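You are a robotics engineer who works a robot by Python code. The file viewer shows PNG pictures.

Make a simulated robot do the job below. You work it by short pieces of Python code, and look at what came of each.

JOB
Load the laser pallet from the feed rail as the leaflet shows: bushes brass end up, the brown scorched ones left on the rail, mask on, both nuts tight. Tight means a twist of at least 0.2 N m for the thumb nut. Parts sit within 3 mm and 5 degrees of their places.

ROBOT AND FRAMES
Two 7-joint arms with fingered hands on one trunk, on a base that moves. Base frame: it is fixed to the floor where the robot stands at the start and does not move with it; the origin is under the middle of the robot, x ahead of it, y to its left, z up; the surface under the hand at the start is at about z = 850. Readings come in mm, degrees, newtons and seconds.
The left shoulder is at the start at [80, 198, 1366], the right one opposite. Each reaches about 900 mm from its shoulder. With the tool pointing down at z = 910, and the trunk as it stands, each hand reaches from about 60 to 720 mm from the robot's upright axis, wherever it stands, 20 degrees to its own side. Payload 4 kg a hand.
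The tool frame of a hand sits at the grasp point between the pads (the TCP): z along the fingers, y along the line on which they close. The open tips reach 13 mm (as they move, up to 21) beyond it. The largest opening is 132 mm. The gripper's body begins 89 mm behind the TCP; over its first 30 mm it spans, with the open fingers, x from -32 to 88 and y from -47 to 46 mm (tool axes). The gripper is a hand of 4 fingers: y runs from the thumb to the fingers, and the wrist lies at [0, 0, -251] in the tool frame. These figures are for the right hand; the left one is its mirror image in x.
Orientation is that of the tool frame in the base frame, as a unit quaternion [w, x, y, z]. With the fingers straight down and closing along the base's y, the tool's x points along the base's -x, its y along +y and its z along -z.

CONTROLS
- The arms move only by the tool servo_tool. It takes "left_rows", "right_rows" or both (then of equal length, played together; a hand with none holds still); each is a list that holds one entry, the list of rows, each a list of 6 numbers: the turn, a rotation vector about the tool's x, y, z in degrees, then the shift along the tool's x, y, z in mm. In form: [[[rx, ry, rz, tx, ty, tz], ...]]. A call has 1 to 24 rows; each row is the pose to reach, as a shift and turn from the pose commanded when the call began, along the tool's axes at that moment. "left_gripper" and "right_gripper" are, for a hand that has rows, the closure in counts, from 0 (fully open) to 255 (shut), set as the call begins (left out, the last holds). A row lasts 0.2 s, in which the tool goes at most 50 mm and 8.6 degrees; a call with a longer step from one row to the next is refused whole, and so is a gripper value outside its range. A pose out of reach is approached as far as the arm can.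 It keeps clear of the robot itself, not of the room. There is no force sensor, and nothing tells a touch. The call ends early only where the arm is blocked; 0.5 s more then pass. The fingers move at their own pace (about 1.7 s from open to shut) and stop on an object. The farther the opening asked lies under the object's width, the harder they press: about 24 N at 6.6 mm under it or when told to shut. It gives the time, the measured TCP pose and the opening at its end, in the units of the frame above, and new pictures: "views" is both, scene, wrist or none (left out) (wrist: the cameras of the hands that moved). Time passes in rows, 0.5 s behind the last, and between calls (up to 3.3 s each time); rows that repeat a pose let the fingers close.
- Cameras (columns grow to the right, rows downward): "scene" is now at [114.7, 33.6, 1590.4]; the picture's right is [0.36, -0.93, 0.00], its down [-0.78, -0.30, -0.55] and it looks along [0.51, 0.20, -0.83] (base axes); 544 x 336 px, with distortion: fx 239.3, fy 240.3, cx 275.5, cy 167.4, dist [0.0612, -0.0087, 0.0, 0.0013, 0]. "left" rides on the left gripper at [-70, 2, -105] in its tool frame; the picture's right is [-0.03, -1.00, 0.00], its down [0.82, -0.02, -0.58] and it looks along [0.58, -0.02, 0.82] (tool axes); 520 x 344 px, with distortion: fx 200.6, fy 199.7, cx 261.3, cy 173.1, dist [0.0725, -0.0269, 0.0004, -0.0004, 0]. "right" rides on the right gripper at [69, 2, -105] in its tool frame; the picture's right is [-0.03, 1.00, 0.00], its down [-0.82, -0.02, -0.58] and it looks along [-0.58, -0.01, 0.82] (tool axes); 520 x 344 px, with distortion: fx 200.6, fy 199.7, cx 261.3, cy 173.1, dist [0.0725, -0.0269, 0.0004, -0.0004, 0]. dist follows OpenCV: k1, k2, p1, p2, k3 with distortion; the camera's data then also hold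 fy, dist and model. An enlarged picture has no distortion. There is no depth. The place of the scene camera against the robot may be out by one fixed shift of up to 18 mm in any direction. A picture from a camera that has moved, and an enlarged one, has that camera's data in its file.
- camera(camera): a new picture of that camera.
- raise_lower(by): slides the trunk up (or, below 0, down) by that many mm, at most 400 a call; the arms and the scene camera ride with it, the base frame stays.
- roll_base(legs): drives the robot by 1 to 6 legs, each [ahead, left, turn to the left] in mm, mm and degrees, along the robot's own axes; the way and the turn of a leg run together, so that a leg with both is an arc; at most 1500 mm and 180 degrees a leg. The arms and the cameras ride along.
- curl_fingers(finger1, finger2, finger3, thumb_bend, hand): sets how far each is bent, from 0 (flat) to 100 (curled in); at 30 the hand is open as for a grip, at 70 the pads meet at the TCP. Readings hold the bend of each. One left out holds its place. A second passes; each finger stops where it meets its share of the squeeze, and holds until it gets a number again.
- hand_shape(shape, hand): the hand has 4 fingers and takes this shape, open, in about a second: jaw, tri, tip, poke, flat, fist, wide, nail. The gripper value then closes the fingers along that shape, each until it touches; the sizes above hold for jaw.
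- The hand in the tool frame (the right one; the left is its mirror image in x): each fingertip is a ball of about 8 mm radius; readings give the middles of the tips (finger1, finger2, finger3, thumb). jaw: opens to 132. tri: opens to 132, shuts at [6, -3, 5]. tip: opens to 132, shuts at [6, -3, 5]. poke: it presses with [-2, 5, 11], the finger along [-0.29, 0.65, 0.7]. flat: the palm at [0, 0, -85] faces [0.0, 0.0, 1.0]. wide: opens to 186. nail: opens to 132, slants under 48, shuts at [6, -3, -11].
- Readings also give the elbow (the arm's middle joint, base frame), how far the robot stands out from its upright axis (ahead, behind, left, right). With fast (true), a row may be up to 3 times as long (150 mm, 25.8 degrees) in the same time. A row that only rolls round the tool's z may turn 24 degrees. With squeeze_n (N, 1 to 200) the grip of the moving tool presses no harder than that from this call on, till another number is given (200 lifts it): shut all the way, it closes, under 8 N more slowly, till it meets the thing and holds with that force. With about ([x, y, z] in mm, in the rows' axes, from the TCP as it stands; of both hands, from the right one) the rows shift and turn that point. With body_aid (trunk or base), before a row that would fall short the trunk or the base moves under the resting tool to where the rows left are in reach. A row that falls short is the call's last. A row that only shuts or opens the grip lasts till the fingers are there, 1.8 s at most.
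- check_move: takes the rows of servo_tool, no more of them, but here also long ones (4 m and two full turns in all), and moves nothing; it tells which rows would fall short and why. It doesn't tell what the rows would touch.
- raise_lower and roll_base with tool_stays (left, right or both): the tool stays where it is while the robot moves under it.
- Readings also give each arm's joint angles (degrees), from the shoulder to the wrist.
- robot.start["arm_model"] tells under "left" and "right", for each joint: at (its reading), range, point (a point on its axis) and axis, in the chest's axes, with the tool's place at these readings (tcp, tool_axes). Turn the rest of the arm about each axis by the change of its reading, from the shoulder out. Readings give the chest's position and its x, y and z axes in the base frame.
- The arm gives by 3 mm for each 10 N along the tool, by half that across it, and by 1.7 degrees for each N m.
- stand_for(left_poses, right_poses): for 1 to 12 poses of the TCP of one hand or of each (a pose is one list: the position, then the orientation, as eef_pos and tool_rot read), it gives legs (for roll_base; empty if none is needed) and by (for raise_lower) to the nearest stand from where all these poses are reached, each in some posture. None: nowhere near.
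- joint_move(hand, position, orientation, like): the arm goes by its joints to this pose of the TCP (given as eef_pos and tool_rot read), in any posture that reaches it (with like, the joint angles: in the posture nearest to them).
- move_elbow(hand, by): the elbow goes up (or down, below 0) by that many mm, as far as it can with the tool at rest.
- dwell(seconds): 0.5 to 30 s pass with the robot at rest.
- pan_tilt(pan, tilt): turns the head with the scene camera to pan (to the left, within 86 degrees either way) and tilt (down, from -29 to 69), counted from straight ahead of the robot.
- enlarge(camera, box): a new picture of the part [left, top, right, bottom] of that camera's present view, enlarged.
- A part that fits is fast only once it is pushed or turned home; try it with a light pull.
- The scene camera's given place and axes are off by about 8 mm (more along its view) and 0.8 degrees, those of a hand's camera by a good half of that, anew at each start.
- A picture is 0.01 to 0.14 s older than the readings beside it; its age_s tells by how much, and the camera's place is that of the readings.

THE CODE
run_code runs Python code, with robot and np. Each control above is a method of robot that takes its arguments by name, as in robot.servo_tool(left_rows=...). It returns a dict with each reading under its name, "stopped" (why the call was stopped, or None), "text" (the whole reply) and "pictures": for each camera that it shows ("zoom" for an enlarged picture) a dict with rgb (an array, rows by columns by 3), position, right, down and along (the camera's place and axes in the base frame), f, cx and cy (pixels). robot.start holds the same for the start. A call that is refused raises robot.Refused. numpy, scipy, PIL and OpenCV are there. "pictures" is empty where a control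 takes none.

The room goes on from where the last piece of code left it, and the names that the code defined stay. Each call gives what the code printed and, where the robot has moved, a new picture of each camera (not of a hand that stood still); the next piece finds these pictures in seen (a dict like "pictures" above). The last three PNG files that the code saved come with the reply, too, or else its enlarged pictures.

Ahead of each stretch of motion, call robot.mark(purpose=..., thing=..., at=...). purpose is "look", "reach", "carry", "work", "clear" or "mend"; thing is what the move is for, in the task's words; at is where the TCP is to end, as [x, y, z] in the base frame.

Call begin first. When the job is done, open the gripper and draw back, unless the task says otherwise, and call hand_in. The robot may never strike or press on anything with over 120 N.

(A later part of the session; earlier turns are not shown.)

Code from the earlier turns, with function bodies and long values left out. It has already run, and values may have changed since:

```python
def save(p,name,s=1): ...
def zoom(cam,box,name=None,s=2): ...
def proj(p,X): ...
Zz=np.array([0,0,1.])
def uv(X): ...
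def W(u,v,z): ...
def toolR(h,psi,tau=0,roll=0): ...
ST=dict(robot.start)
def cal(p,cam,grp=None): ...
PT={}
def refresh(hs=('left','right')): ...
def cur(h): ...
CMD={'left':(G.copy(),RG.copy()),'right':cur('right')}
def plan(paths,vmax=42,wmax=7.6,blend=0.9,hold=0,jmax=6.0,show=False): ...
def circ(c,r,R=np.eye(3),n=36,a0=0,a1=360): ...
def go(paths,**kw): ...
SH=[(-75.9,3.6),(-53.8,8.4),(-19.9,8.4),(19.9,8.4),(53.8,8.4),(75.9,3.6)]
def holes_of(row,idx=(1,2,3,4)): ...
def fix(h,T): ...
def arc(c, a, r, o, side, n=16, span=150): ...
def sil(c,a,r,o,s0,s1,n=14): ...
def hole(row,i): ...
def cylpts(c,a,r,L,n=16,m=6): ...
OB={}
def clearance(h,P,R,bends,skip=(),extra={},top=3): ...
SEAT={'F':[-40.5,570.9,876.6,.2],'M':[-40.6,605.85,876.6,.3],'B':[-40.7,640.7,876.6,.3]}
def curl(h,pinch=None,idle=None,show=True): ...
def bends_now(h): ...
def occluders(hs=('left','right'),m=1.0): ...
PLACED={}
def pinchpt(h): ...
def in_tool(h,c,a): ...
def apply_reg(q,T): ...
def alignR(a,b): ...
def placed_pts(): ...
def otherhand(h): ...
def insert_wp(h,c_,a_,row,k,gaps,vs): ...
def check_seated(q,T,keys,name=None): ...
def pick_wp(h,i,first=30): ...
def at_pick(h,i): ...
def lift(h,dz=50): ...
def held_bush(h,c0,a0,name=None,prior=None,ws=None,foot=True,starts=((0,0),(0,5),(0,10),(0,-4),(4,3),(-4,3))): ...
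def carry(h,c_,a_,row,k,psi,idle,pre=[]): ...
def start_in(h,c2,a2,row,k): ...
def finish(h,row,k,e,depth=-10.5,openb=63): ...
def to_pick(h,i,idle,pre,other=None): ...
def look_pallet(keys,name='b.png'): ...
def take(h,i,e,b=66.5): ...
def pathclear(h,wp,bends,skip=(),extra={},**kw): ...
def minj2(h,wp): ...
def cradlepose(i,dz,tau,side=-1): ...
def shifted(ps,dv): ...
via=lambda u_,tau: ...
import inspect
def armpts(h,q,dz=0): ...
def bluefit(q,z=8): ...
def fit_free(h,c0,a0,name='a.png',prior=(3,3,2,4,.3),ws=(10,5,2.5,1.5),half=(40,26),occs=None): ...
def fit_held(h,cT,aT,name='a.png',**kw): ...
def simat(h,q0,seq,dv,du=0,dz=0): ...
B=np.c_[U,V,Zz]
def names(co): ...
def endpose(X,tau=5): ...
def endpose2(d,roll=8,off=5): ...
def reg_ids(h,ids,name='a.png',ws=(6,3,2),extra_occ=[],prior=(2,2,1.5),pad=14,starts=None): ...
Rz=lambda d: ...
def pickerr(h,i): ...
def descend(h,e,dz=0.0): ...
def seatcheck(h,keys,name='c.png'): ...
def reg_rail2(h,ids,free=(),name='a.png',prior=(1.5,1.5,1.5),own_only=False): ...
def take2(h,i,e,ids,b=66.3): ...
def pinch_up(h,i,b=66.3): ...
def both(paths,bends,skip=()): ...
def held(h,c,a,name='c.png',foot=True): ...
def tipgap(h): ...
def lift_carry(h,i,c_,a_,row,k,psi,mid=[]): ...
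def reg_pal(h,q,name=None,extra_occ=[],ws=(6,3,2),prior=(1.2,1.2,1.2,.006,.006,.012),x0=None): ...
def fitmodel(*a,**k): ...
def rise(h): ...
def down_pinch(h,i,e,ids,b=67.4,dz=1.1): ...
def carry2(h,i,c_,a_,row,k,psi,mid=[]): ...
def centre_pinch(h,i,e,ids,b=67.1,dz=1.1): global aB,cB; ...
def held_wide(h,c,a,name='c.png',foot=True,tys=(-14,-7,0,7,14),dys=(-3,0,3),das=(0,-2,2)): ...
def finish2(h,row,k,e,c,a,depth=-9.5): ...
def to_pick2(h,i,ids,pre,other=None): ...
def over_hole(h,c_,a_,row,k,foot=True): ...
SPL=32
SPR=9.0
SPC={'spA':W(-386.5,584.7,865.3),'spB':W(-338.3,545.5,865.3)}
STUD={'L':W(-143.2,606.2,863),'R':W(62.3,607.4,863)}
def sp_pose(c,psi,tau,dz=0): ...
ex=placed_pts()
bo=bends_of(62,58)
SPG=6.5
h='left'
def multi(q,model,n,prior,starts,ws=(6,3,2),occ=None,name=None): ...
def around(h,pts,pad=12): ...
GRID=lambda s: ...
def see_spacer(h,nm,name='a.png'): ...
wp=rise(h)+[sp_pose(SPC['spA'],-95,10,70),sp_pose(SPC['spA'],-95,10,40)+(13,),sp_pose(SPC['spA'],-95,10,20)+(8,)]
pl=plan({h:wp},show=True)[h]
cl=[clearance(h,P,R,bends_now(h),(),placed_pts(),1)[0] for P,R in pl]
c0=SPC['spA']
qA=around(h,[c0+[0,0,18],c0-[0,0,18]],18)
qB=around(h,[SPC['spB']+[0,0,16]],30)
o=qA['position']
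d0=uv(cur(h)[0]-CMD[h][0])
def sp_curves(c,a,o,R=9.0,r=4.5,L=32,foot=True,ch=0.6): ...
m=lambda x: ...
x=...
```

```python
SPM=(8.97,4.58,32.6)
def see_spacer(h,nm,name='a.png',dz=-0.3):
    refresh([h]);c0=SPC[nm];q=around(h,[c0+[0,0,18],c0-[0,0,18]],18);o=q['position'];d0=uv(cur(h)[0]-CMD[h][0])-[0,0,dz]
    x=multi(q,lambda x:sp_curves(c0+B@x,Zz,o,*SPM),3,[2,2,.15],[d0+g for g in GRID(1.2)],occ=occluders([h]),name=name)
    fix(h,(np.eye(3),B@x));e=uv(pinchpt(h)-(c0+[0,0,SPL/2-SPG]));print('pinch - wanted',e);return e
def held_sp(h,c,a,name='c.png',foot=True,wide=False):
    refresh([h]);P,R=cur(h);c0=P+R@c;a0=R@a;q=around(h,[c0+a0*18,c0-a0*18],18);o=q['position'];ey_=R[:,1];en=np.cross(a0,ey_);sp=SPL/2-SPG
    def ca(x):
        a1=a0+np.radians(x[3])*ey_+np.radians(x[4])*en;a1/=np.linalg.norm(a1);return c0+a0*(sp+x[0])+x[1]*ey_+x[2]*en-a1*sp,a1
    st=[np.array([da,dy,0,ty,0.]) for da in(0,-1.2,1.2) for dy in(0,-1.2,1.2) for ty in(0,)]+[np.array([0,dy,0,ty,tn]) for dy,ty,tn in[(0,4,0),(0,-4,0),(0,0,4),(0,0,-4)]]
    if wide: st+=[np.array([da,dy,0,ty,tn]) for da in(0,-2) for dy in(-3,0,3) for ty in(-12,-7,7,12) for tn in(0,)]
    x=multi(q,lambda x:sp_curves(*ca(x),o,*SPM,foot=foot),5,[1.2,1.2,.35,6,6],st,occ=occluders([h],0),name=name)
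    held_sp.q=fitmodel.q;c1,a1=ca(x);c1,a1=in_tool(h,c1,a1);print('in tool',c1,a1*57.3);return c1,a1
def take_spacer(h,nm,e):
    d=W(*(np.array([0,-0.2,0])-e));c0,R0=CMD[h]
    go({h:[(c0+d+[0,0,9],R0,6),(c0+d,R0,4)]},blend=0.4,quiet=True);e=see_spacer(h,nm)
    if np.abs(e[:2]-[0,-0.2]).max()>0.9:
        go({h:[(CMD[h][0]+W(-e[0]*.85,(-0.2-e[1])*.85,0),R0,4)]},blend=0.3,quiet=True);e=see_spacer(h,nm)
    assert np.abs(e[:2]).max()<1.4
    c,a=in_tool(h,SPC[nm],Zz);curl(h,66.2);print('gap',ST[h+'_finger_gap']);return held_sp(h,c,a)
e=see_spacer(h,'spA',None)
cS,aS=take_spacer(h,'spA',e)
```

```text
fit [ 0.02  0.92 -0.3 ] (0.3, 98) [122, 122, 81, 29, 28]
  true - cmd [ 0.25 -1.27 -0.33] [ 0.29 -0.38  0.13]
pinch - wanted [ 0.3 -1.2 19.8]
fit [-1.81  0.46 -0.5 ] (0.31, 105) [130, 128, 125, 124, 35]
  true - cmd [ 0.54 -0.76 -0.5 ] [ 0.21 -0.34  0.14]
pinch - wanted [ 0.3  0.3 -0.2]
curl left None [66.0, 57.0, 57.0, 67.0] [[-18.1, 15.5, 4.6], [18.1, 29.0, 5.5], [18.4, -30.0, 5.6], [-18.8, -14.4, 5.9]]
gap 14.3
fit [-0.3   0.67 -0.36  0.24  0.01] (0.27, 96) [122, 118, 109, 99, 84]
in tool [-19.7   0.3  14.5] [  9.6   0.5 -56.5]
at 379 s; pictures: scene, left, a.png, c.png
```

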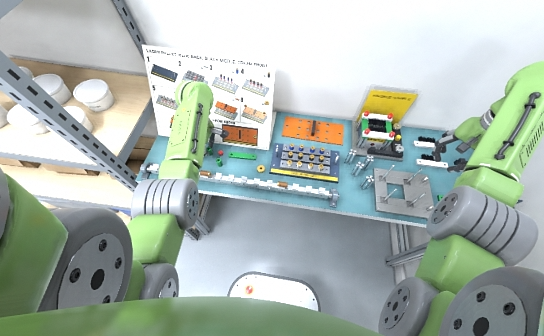

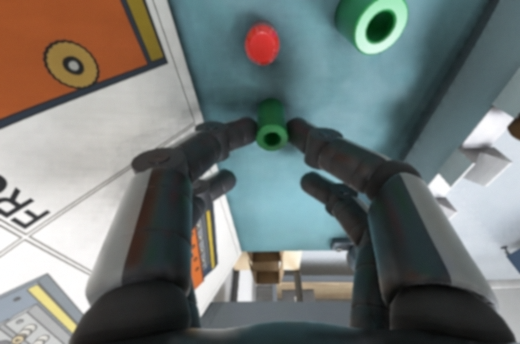

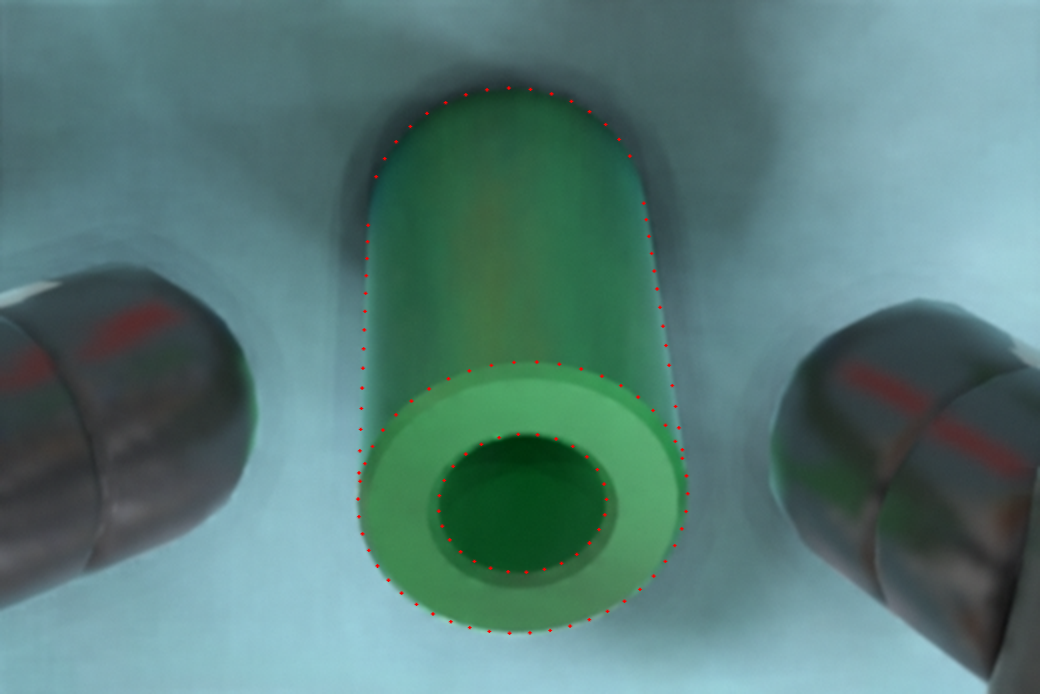

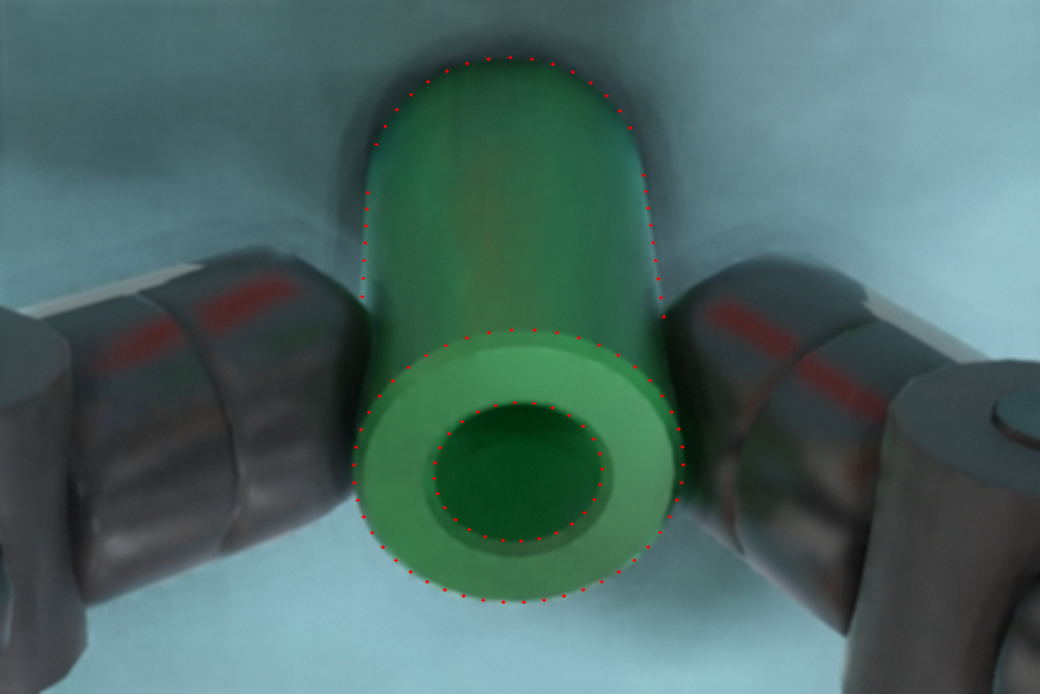

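```python
g=tipgap(h);assert g<15
STOP=912.5
def sp_put(c,a,s,psi,gap,tau=10):
    R0=toolR('left',psi,tau);R=alignR(R0@a,Zz)@R0;X=STUD[s].copy();X[2]=STOP+gap+SPL/2
    return X-R@c,R
OB.pop('spA')
c0,R0=CMD[h]
wp=[(c0+[0,0,12],R0,8),(c0+W(10,0,80),R0,22),sp_put(cS,aS,'L',-92,36),sp_put(cS,aS,'L',-92,14)+(9,)]
pl=plan({h:wp},show=True)[h];print(min(clearance(h,P,R,bends_now(h),(),placed_pts(),1)[0] for P,R in pl),minj2(h,wp))
robot.mark(purpose='carry',thing='green spacer',at=sp_put(cS,aS,'L',-92,-47)[0].tolist())
go({h:wp})
cS,aS=held_sp(h,cS,aS)
qq=around(h,[STUD['L'],STUD['L']+[0,0,70]],14);save(qq,'a.png',2)
```

```text
tip gap 12.7
left rows 15 ik err 0.2 qend [ -19    5   73   19   32 -122   58] min [ -19   -9   65   18   25 -125   19] max [  10    5   81   32   34 -108   59]
(np.float64(19.1), 'table', '') -8.561587971097293
t=382.7 stopped=None
 left uv=[-160.3  606.9  961. ] gap=14.2 q=[-19, 5, 74, 17, 32, -121, 57]
   err left [-0.14  0.5   0.89] [-0.01 -0.14 -0.34] rows 15
fit [-0.09  0.4   0.51  0.99 -0.39] (0.21, 99) [149, 143, 143, 141, 139]
in tool [-19.2   0.5  14.6] [  9.3   1.5 -56.5]
at 383 s; pictures: scene, left, c.png, a.png
```

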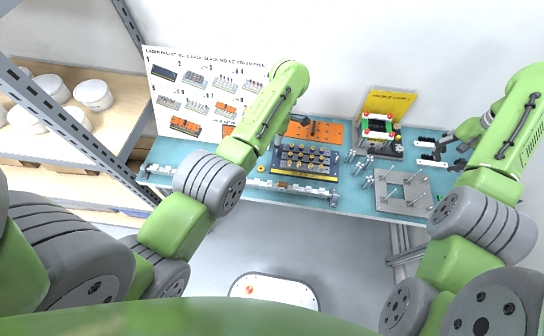

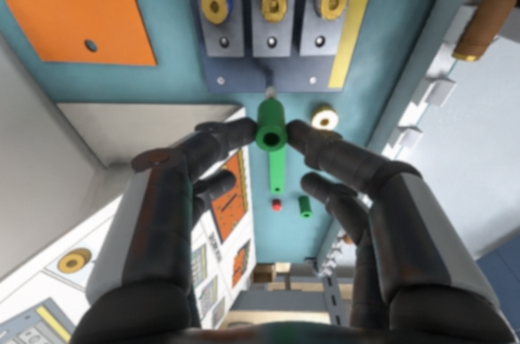

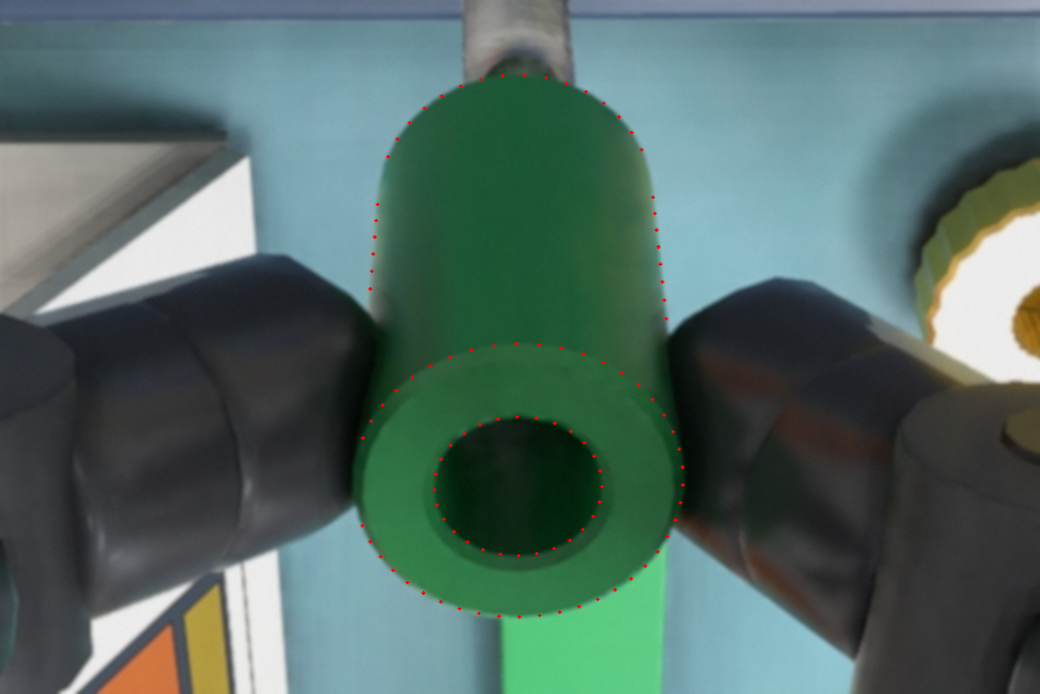

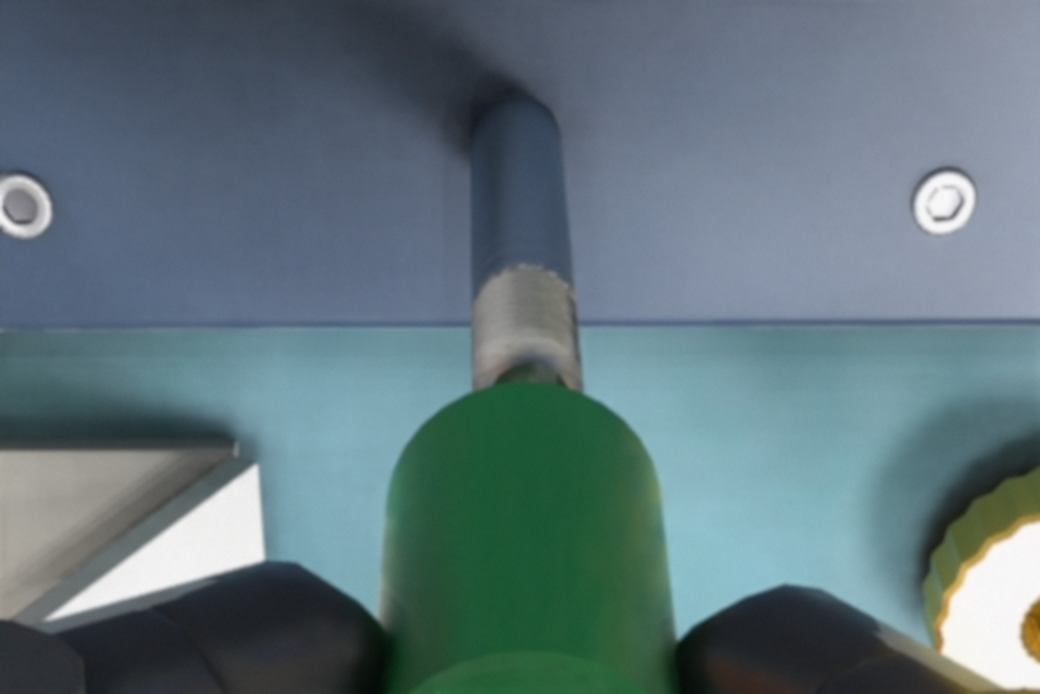

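```python
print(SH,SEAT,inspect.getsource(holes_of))
def end_curves(s,o,rs=3.5):
    C=[circ(PT['scF'+s],rs,n=20),circ(PT['scB'+s],rs,n=20)]
    for row in 'FMB': C+=holes_of(row,[0 if s=='L' else 5])
    return C+sil(STUD[s],Zz,4.0,o,4,46)
def reg_end(h,s,name='a.png',extra_occ=[],extra=None,pts=None,dz=-0.3):
    refresh([h]);q=around(h,pts or [PT['scF'+s],PT['scB'+s],STUD[s]+[0,0,50]]+[holes_of(r_,[0 if s=='L' else 5])[0].mean(0) for r_ in 'FB'],9);o=q['position']
    d0=uv(cur(h)[0]-CMD[h][0])-[0,0,dz];Cs=end_curves(s,o)+(extra(o) if extra else [])
    occ=occluders([h])+extra_occ+[(hole(*kk)+[0,0,2],hole(*kk)+[0,0,11],9.5) for kk in PLACED]
    x=multi(q,lambda x:[C+B@x for C in Cs],3,[1.5,1.5,1.0],[d0+g for g in GRID(1.3)],occ=occ,name=name);fix(h,(np.eye(3),B@x));return x
def sp_err(h,c,a,s):
    P,R=cur(h);e=uv(P+R@(c-a*SPM[2]/2)-STUD[s]);e[2]-=STOP-863;t=np.degrees(uv(R@a)[:2])
    with np.printoptions(precision=2): print('  foot - stud tip',e,'tilt',t)
    return e,t
def spocc(h,c,a):
    P,R=cur(h);return [(P+R@(c-a*9),P+R@(c+a*9),11.5)]
reg_end(h,'L',extra_occ=spocc(h,cS,aS));e,t=sp_err(h,cS,aS,'L')
```

```text
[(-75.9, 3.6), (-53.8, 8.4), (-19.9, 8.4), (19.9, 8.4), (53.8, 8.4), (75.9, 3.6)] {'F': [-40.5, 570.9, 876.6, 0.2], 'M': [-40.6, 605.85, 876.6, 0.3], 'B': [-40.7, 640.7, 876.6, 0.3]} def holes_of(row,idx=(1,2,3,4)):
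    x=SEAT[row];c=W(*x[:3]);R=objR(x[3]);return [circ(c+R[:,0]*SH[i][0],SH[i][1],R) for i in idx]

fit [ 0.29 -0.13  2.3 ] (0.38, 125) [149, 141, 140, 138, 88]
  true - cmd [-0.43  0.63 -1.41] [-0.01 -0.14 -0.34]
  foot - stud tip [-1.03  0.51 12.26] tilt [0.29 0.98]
at 383 s; pictures: a.png
```

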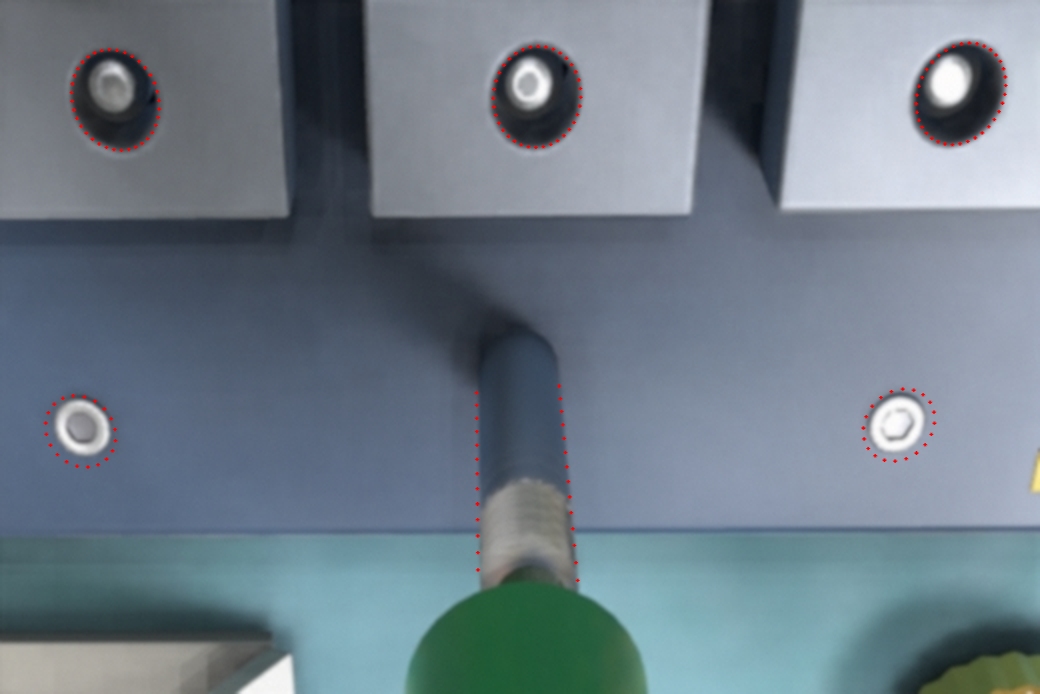

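```python
def end_curves(s,o,rs=2.8):
    C=[circ(PT['scF'+s],rs,n=20),circ(PT['scB'+s],rs,n=20)]
    for row in 'FMB': C+=holes_of(row,[0 if s=='L' else 5])
    return C+sil(STUD[s],Zz,3.9,o,4,46)
reg_end(h,'L',extra_occ=spocc(h,cS,aS));e,t=sp_err(h,cS,aS,'L')
def sp_wp(h,c,a,s,gaps,vs):
    P,R=cur(h);D=alignR(R@a,Zz);out=[]
    for g,v in zip(gaps,vs):
        X=STUD[s].copy();X[2]=STOP+g+SPM[2]/2;out.append((X-D@R@c+(CMD[h][0]-P),D@CMD[h][1],v))
    return out
assert np.abs(e[:2]).max()<2.5
go({h:sp_wp(h,cS,aS,'L',[4,-4],[4,2.5])},blend=0.4,wmax=3)
c1,a1=held_sp(h,cS,aS);reg_end(h,'L',name='b.png',extra_occ=spocc(h,c1,a1));e,t=sp_err(h,c1,a1,'L')
```

```text
fit [ 0.3  -0.15  2.29] (0.45, 136) [148, 145, 142, 140, 70]
  true - cmd [-0.44  0.65 -1.4 ] [-0.01 -0.14 -0.34]
  foot - stud tip [-1.04  0.52 12.27] tilt [0.29 0.98]
t=384.3 stopped=None
 left uv=[-159.1  606.5  943.3] gap=14.2 q=[-19, 3, 73, 19, 30, -117, 56]
   err left [ 0.27  1.25 -0.44] [0.19 0.05 0.06] rows 7
fit [ 0.16  0.01 -0.09 -0.02 -0.04] (0.21, 101) [144, 142, 142, 142, 140]
in tool [-19.2   0.5  14.5] [  9.2   1.5 -56.5]
fit [0.4  1.12 1.04] (0.48, 131) [136, 136, 135, 131, 117]
  true - cmd [-0.13  0.14 -1.49] [0.19 0.05 0.06]
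  foot - stud tip [ 0.26 -0.26 -3.99] tilt [ 0.22 -0.21]
at 384 s; pictures: scene, left, a.png, c.png, b.png
```

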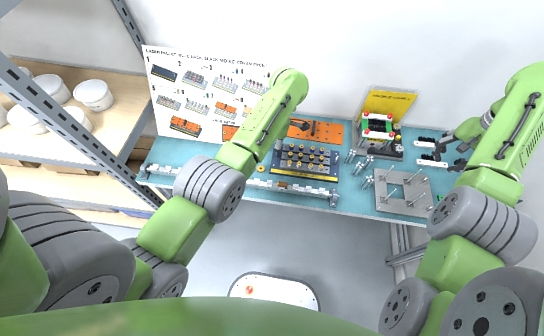

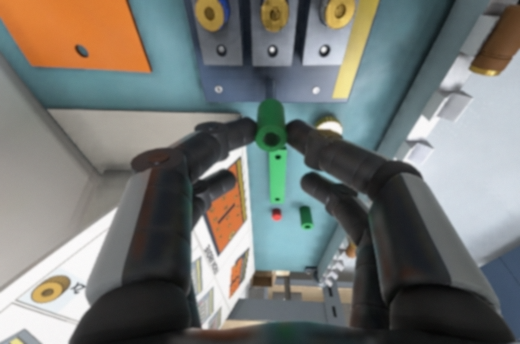

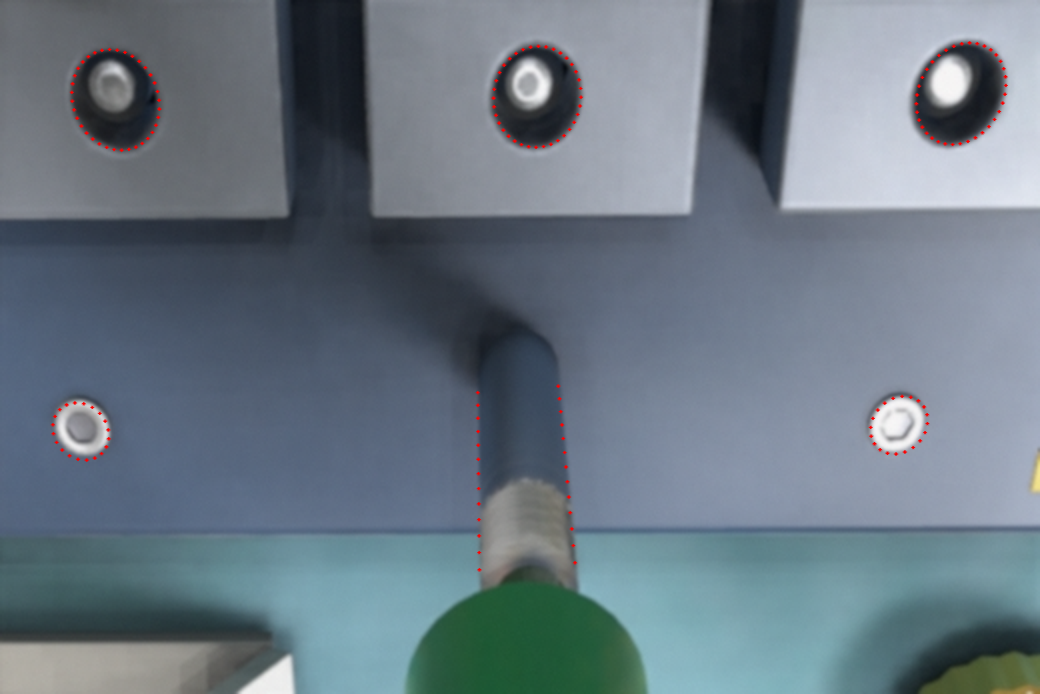

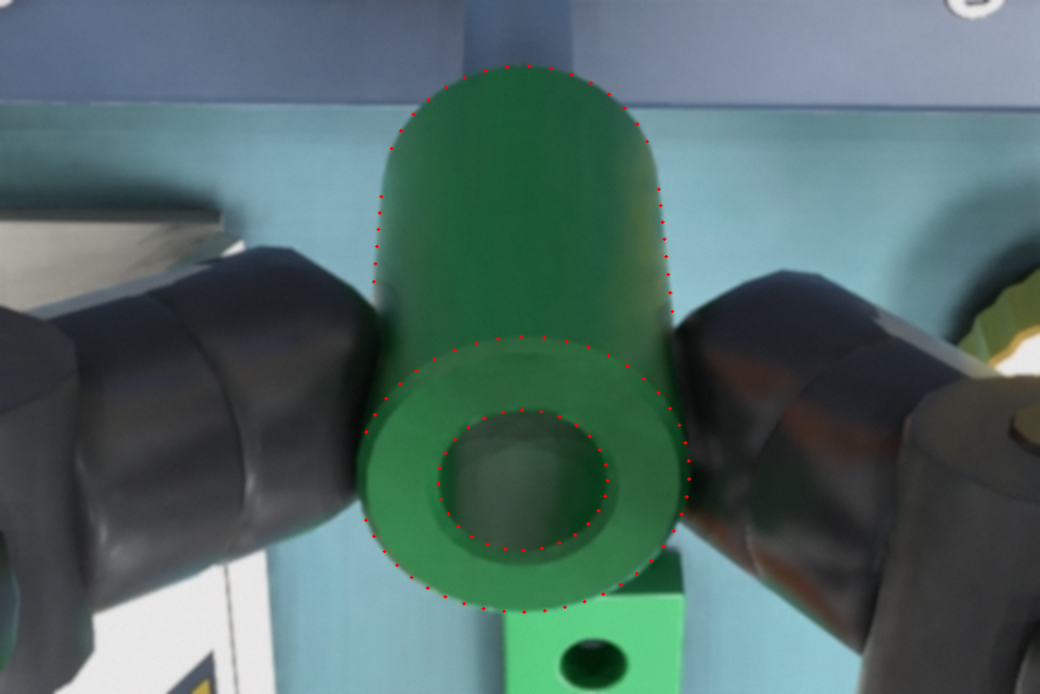

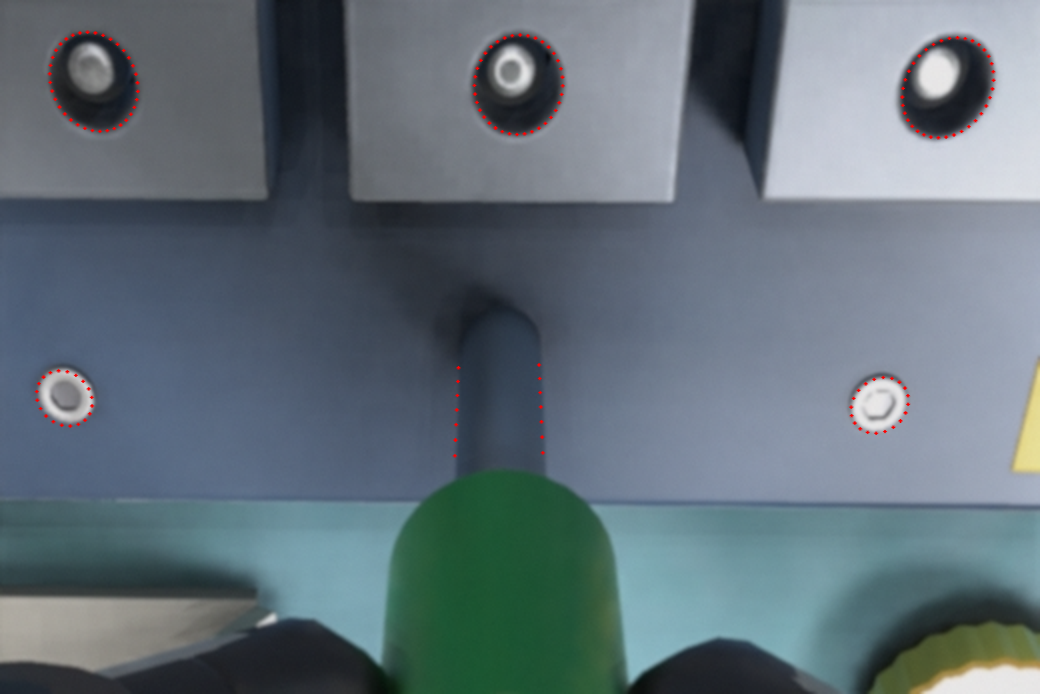

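```python
go({h:sp_wp(h,c1,a1,'L',[-20,-46.5],[5,7])},blend=0.4,wmax=3)
robot.mark(purpose='clear',thing='green spacer',at=(CMD[h][0]+[0,0,50]).tolist())
curl(h,61.8)
OB['spL']=cylpts(STUD['L']+[0,0,16],Zz,9,32)
qq=around(h,[STUD['L'],STUD['L']+[0,0,55]],14);save(qq,'a.png',2)
```

```text
t=386.5 stopped=None
 left uv=[-160.6  604.7  901.4] gap=14.2 q=[-19, 4, 64, 23, 27, -112, 53]
   err left [-0.9  -1.    0.25] [ 0.15 -0.04 -0.04] rows 8
curl left None [61.0, 57.0, 57.0, 60.0] [[-18.6, 23.2, 7.2], [18.1, 29.0, 5.5], [18.4, -30.0, 5.6], [-18.1, -22.0, 5.1]]
at 387 s; pictures: scene, left, a.png
```

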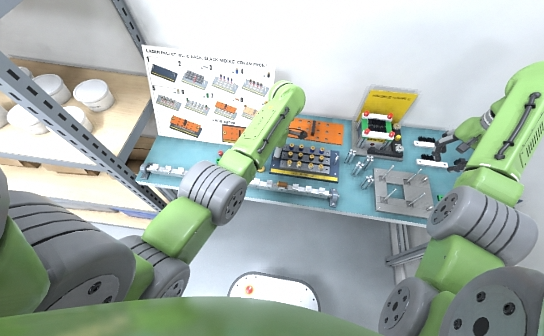

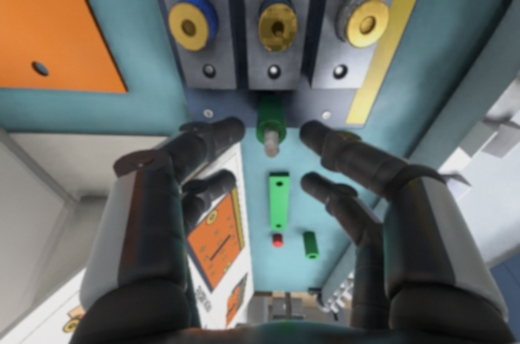

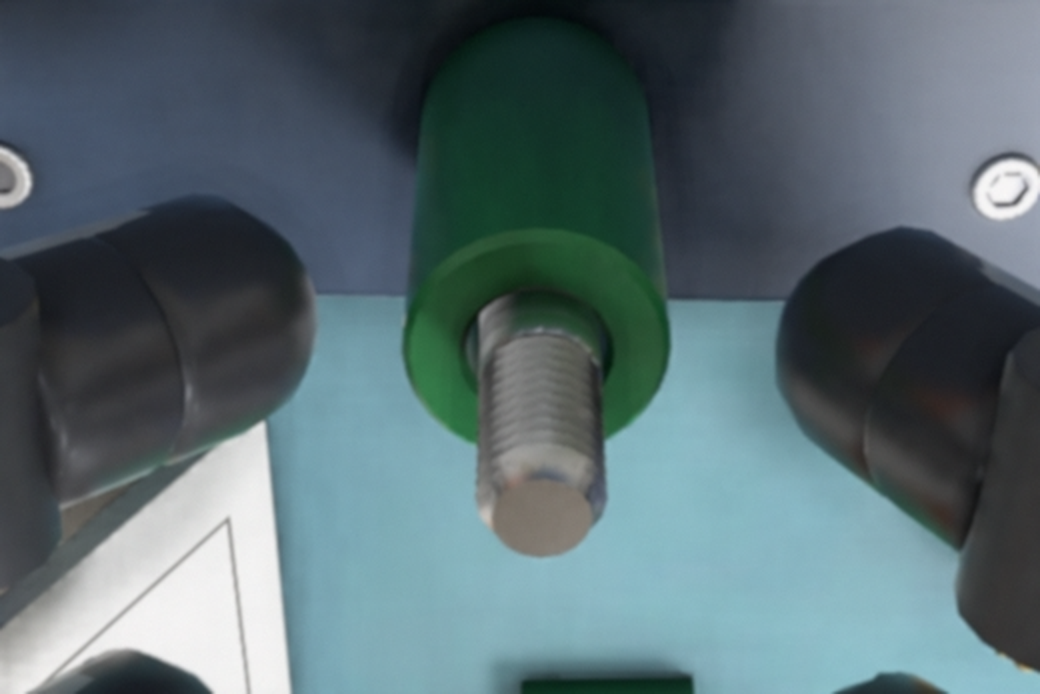

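```python
def check_spacer(h,s):
    x=reg_end(h,s,name=None,extra_occ=[(STUD[s]+[0,0,5],STUD[s]+[0,0,26],11.5)])
    q=apply_reg(around(h,[STUD[s],STUD[s]+[0,0,55]],14),(np.eye(3),B@x));o=q['position']
    y=multi(q,lambda y:sp_curves(STUD[s]+[0,0,16]+B@y,Zz,o,*SPM)[:3]+sp_curves(STUD[s]+[0,0,16]+B@y,Zz,o,*SPM)[4:],3,[.4,.4,2],[np.array([0,0,z]) for z in(0,-1,1,2)],occ=occluders([h])+[(STUD[s]+[0,0,34],STUD[s]+[0,0,48],4.5)],name='a.png')
    t=multi(q,lambda y:[circ(STUD[s]+[0,0,STOP-863]+B@y[:3],3+y[3],n=30)]+sil(STUD[s]+B@y[:3],Zz,3.9,o,38,47),4,[.3,.6,2,.3],[np.array([0,0,z]) for z in(0,-1,1)],name='b.png')
    return y,t
check_spacer(h,'L')
wp=[(CMD[h][0]+[0,0,20],CMD[h][1],9),(CMD[h][0]+[0,0,50],CMD[h][1],20),sp_pose(SPC['spB'],-112,10,70),sp_pose(SPC['spB'],-112,10,40)+(13,),sp_pose(SPC['spB'],-112,10,20)+(8,)]
pl=plan({h:wp},show=True)[h];cl=[clearance(h,P,R,bends_now(h),(),placed_pts(),1)[0] for P,R in pl];print(cl[:3],min(cl[3:]),minj2(h,wp))
print([(psi,)+clearance('left',*sp_pose(SPC['spB'],psi,10),bo,skip=('spB',),extra=ex,top=1)[0][:2] for psi in(-100,-112,-125,-140)])
```

```text
fit [ 0.07 -1.13  1.23] (0.37, 125) [147, 146, 145, 145, 42]
  true - cmd [-0.74  0.41 -0.63] [ 0.19 -0.08 -0.02]
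fit [-0.93  0.11 -1.93] (0.28, 73) [95, 94, 92, 92]
fit [ 0.08 -0.01 -0.37 -0.07] (0.13, 53) [84, 83, 72]
left rows 16 ik err 0.2 qend [   5  -22   74   44   28 -112    9] min [ -19  -23   64   22   28 -122    9] max [   5    5   82   44   33 -112   56]
[(5.5, 'spL', 'distal'), (7.8, 'spL', 'distal'), (10.2, 'stL', 'distal')] (11.2, 'spB', 'distal') -23.330913205189216
[(-100, 8.1, 'rail'), (-112, 9.4, 'b5'), (-125, 9.2, 'redcap'), (-140, 9.3, 'redcap')]
at 387 s; pictures: a.png, b.png
```

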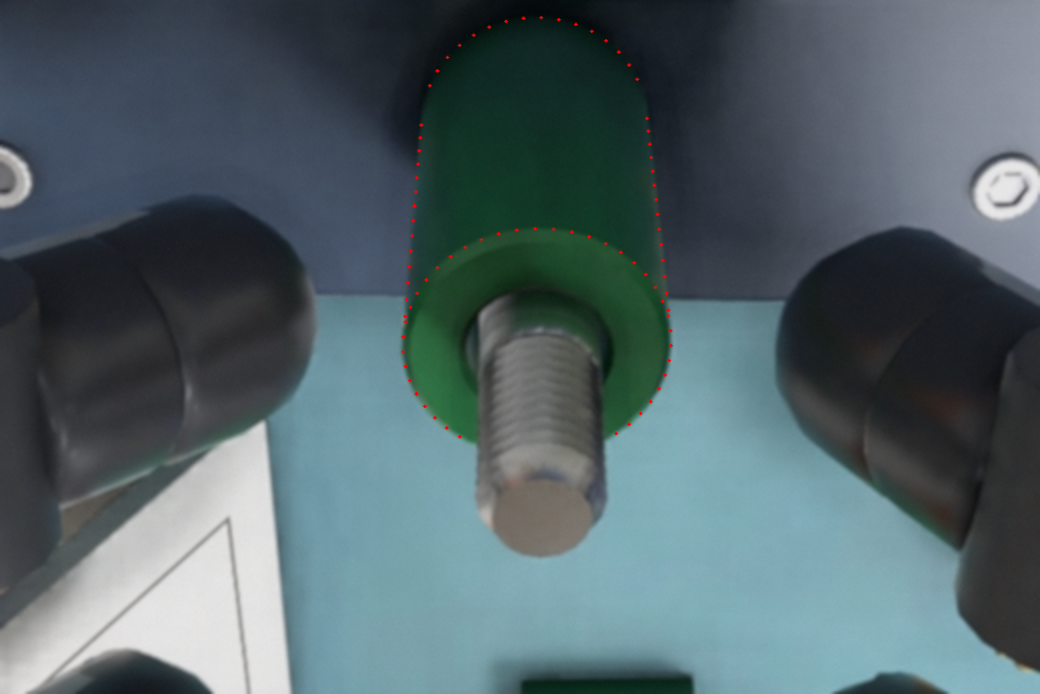

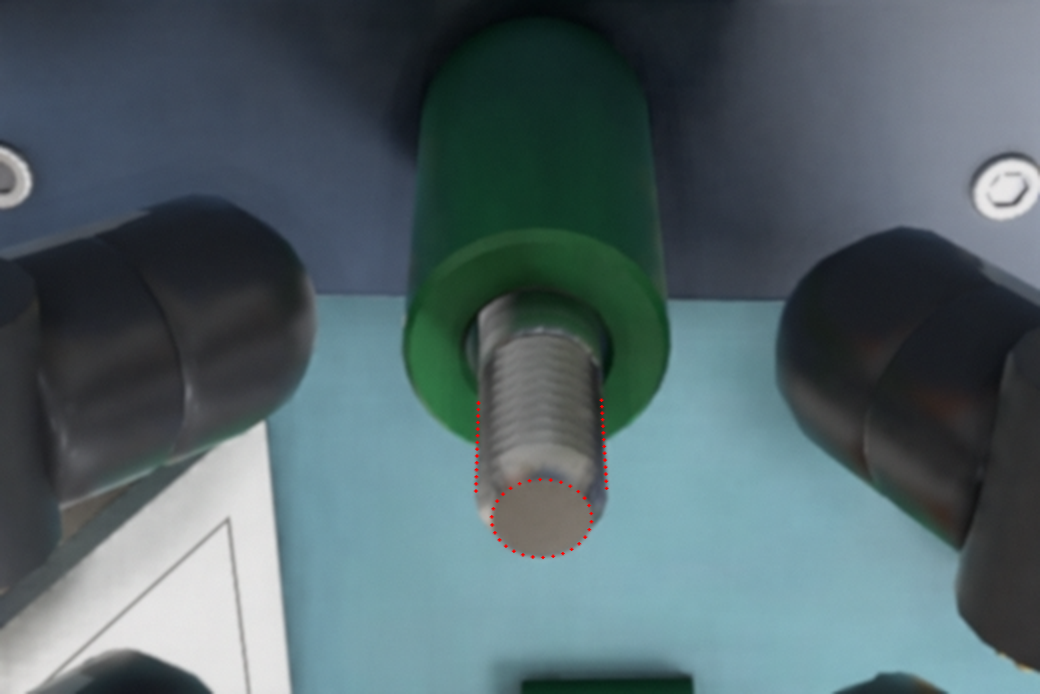

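```python
STOP=912.2
robot.mark(purpose='reach',thing='green spacer',at=sp_pose(SPC['spB'],-112,10)[0].tolist())
go({h:wp})
e=see_spacer(h,'spB','b.png')
assert np.abs(e[:2]).max()<3
cS,aS=take_spacer(h,'spB',e)
```

```text
t=390.9 stopped=None
 left uv=[-353.6  551.8  900.9] gap=31.0 q=[5, -22, 76, 42, 27, -111, 8]
   err left [ 0.34 -0.02 -2.  ] [ 0.12 -0.19  0.02] rows 16
fit [-0.12  0.26 -1.71] (0.27, 92) [128, 123, 121, 119, 37]
  true - cmd [ 0.46 -0.28 -0.29] [ 0.12 -0.19  0.02]
pinch - wanted [ 0.5 -0.3 19.8]
fit [-0.39 -0.11 -0.67] (0.28, 107) [138, 137, 137, 134, 54]
  true - cmd [ 0.89 -0.66 -0.14] [ 0.11 -0.17  0.1 ]
pinch - wanted [ 0.4 -0.6  0.1]
curl left None [66.0, 57.0, 57.0, 67.0] [[-18.3, 14.5, 4.5], [18.1, 29.0, 5.5], [18.4, -30.0, 5.6], [-18.3, -14.9, 6.4]]
gap 14.2
fit [-0.21 -0.38 -0.23 -2.67 -0.17] (0.25, 98) [133, 132, 132, 131, 100]
in tool [-19.3   0.4  14.8] [  9.7  -2.5 -56.4]
at 394 s; pictures: scene, left, b.png, a.png, c.png
```

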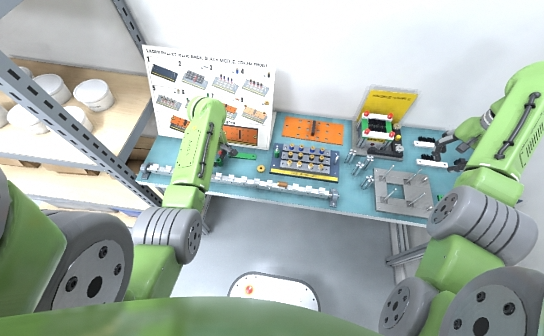

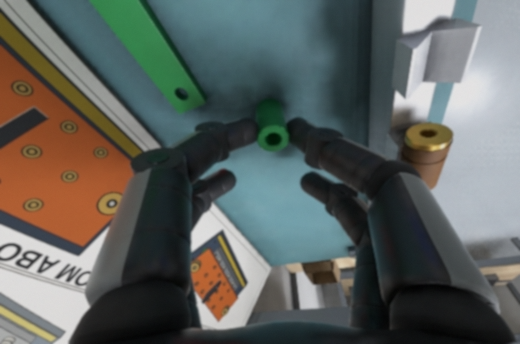

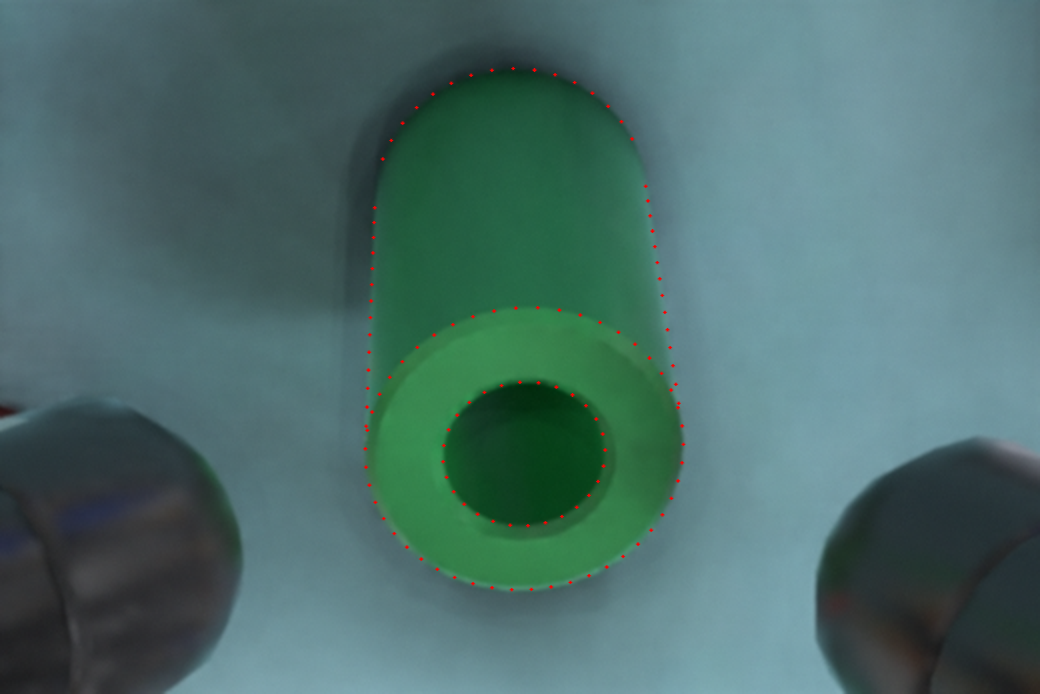

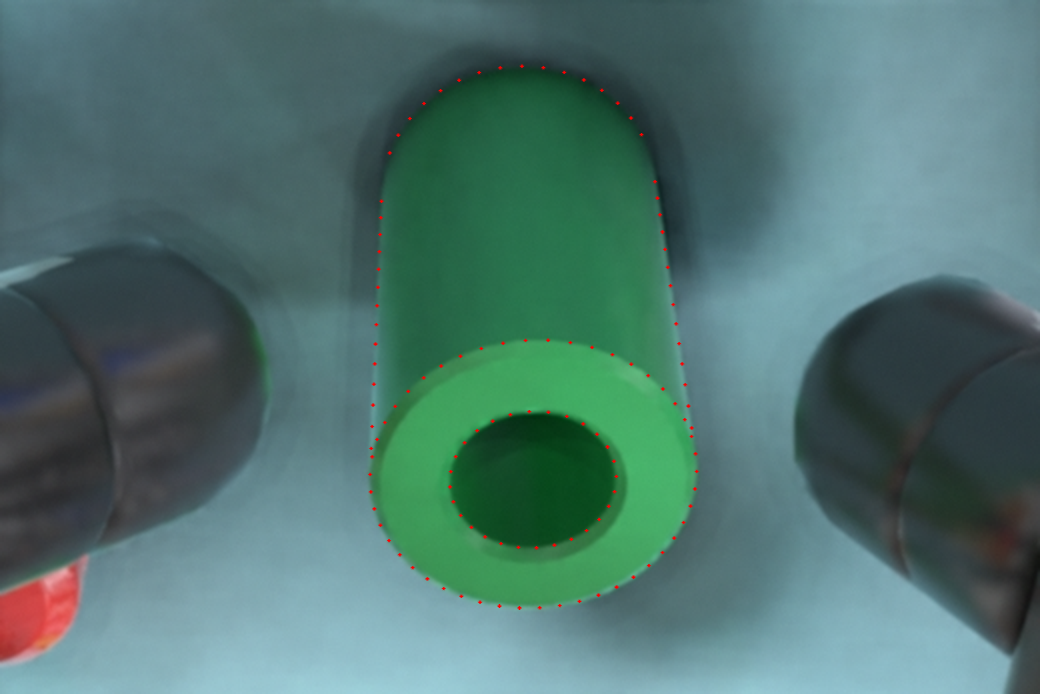

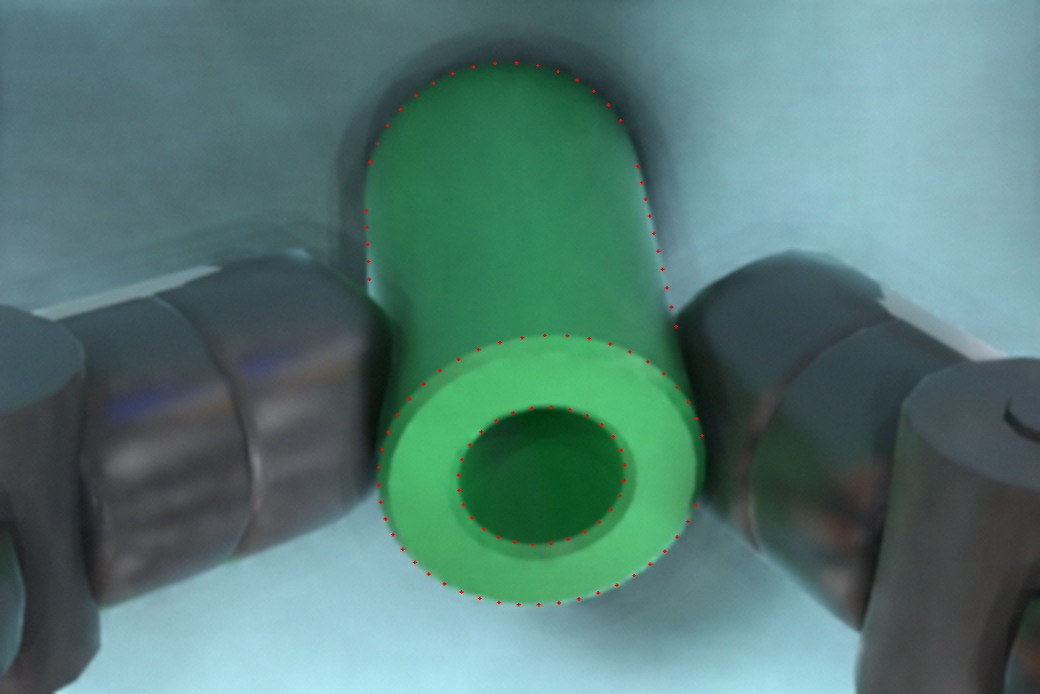

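```python
g=tipgap(h);assert g<15
OB.pop('spB');c0,R0=CMD[h]
wp=[(c0+[0,0,12],R0,8),(c0+W(10,0,85),R0,22),sp_put(cS,aS,'R',-100,36),sp_put(cS,aS,'R',-100,14)+(9,)]
pl=plan({h:wp+[sp_put(cS,aS,'R',-100,-38)+(7,)]},show=True)[h];print(plan.bad,min(clearance(h,P,R,bends_now(h),('stR',),{**placed_pts(),**otherhand(h)},1)[0] for P,R in pl),minj2(h,wp))
for g_ in(-34,-38,-42): print(g_,clearance(h,*sp_put(cS,aS,'R',-100,g_),bo,('stR',),placed_pts()))
assert not plan.bad
robot.mark(purpose='carry',thing='green spacer',at=sp_put(cS,aS,'R',-100,-38)[0].tolist())
go({h:wp})
cS,aS=held_sp(h,cS,aS);reg_end(h,'R',extra_occ=spocc(h,cS,aS));e,t=sp_err(h,cS,aS,'R')
```

```text
tip gap 13.2
left rows 31 ik err 0.2 qend [ -38   61    4   13   24 -101   60] min [ -38  -24    4    6   24 -126    7] max [   5   61   87   42   35 -101   65]
False (6.9, 'F4', 'distal') -23.688808034876928
-34 [(10.2, 'B4', 'distal'), (11.2, 'F4', 'distal'), (13.7, 'M4', 'distal')]
-38 [(7.3, 'B4', 'distal'), (7.9, 'F4', 'distal'), (10.8, 'M4', 'distal')]
-42 [(5.1, 'B4', 'distal'), (5.1, 'F4', 'distal'), (8.4, 'M4', 'distal')]
t=398.8 stopped=None
 left uv=[ 47.1 611.6 960.8] gap=14.2 q=[-37, 51, 27, 6, 28, -110, 63]
   err left [1.02 0.93 0.78] [-0.09 -0.2  -0.05] rows 23
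fit [ 0.2   0.85  0.49  5.33 -0.51] (0.25, 93) [117, 54, 52, 51, 43]
in tool [-18.7   0.3  14.7] [  9.2   2.8 -56.5]
fit [-0.22 -0.9  -0.19] (0.65, 74) [69, 65, 63, 47, 36]
  true - cmd [1.24 1.83 0.97] [-0.09 -0.2  -0.05]
  foot - stud tip [ 0.37  0.36 15.  ] tilt [1.24 5.25]
at 399 s; pictures: scene, left, c.png, a.png
```

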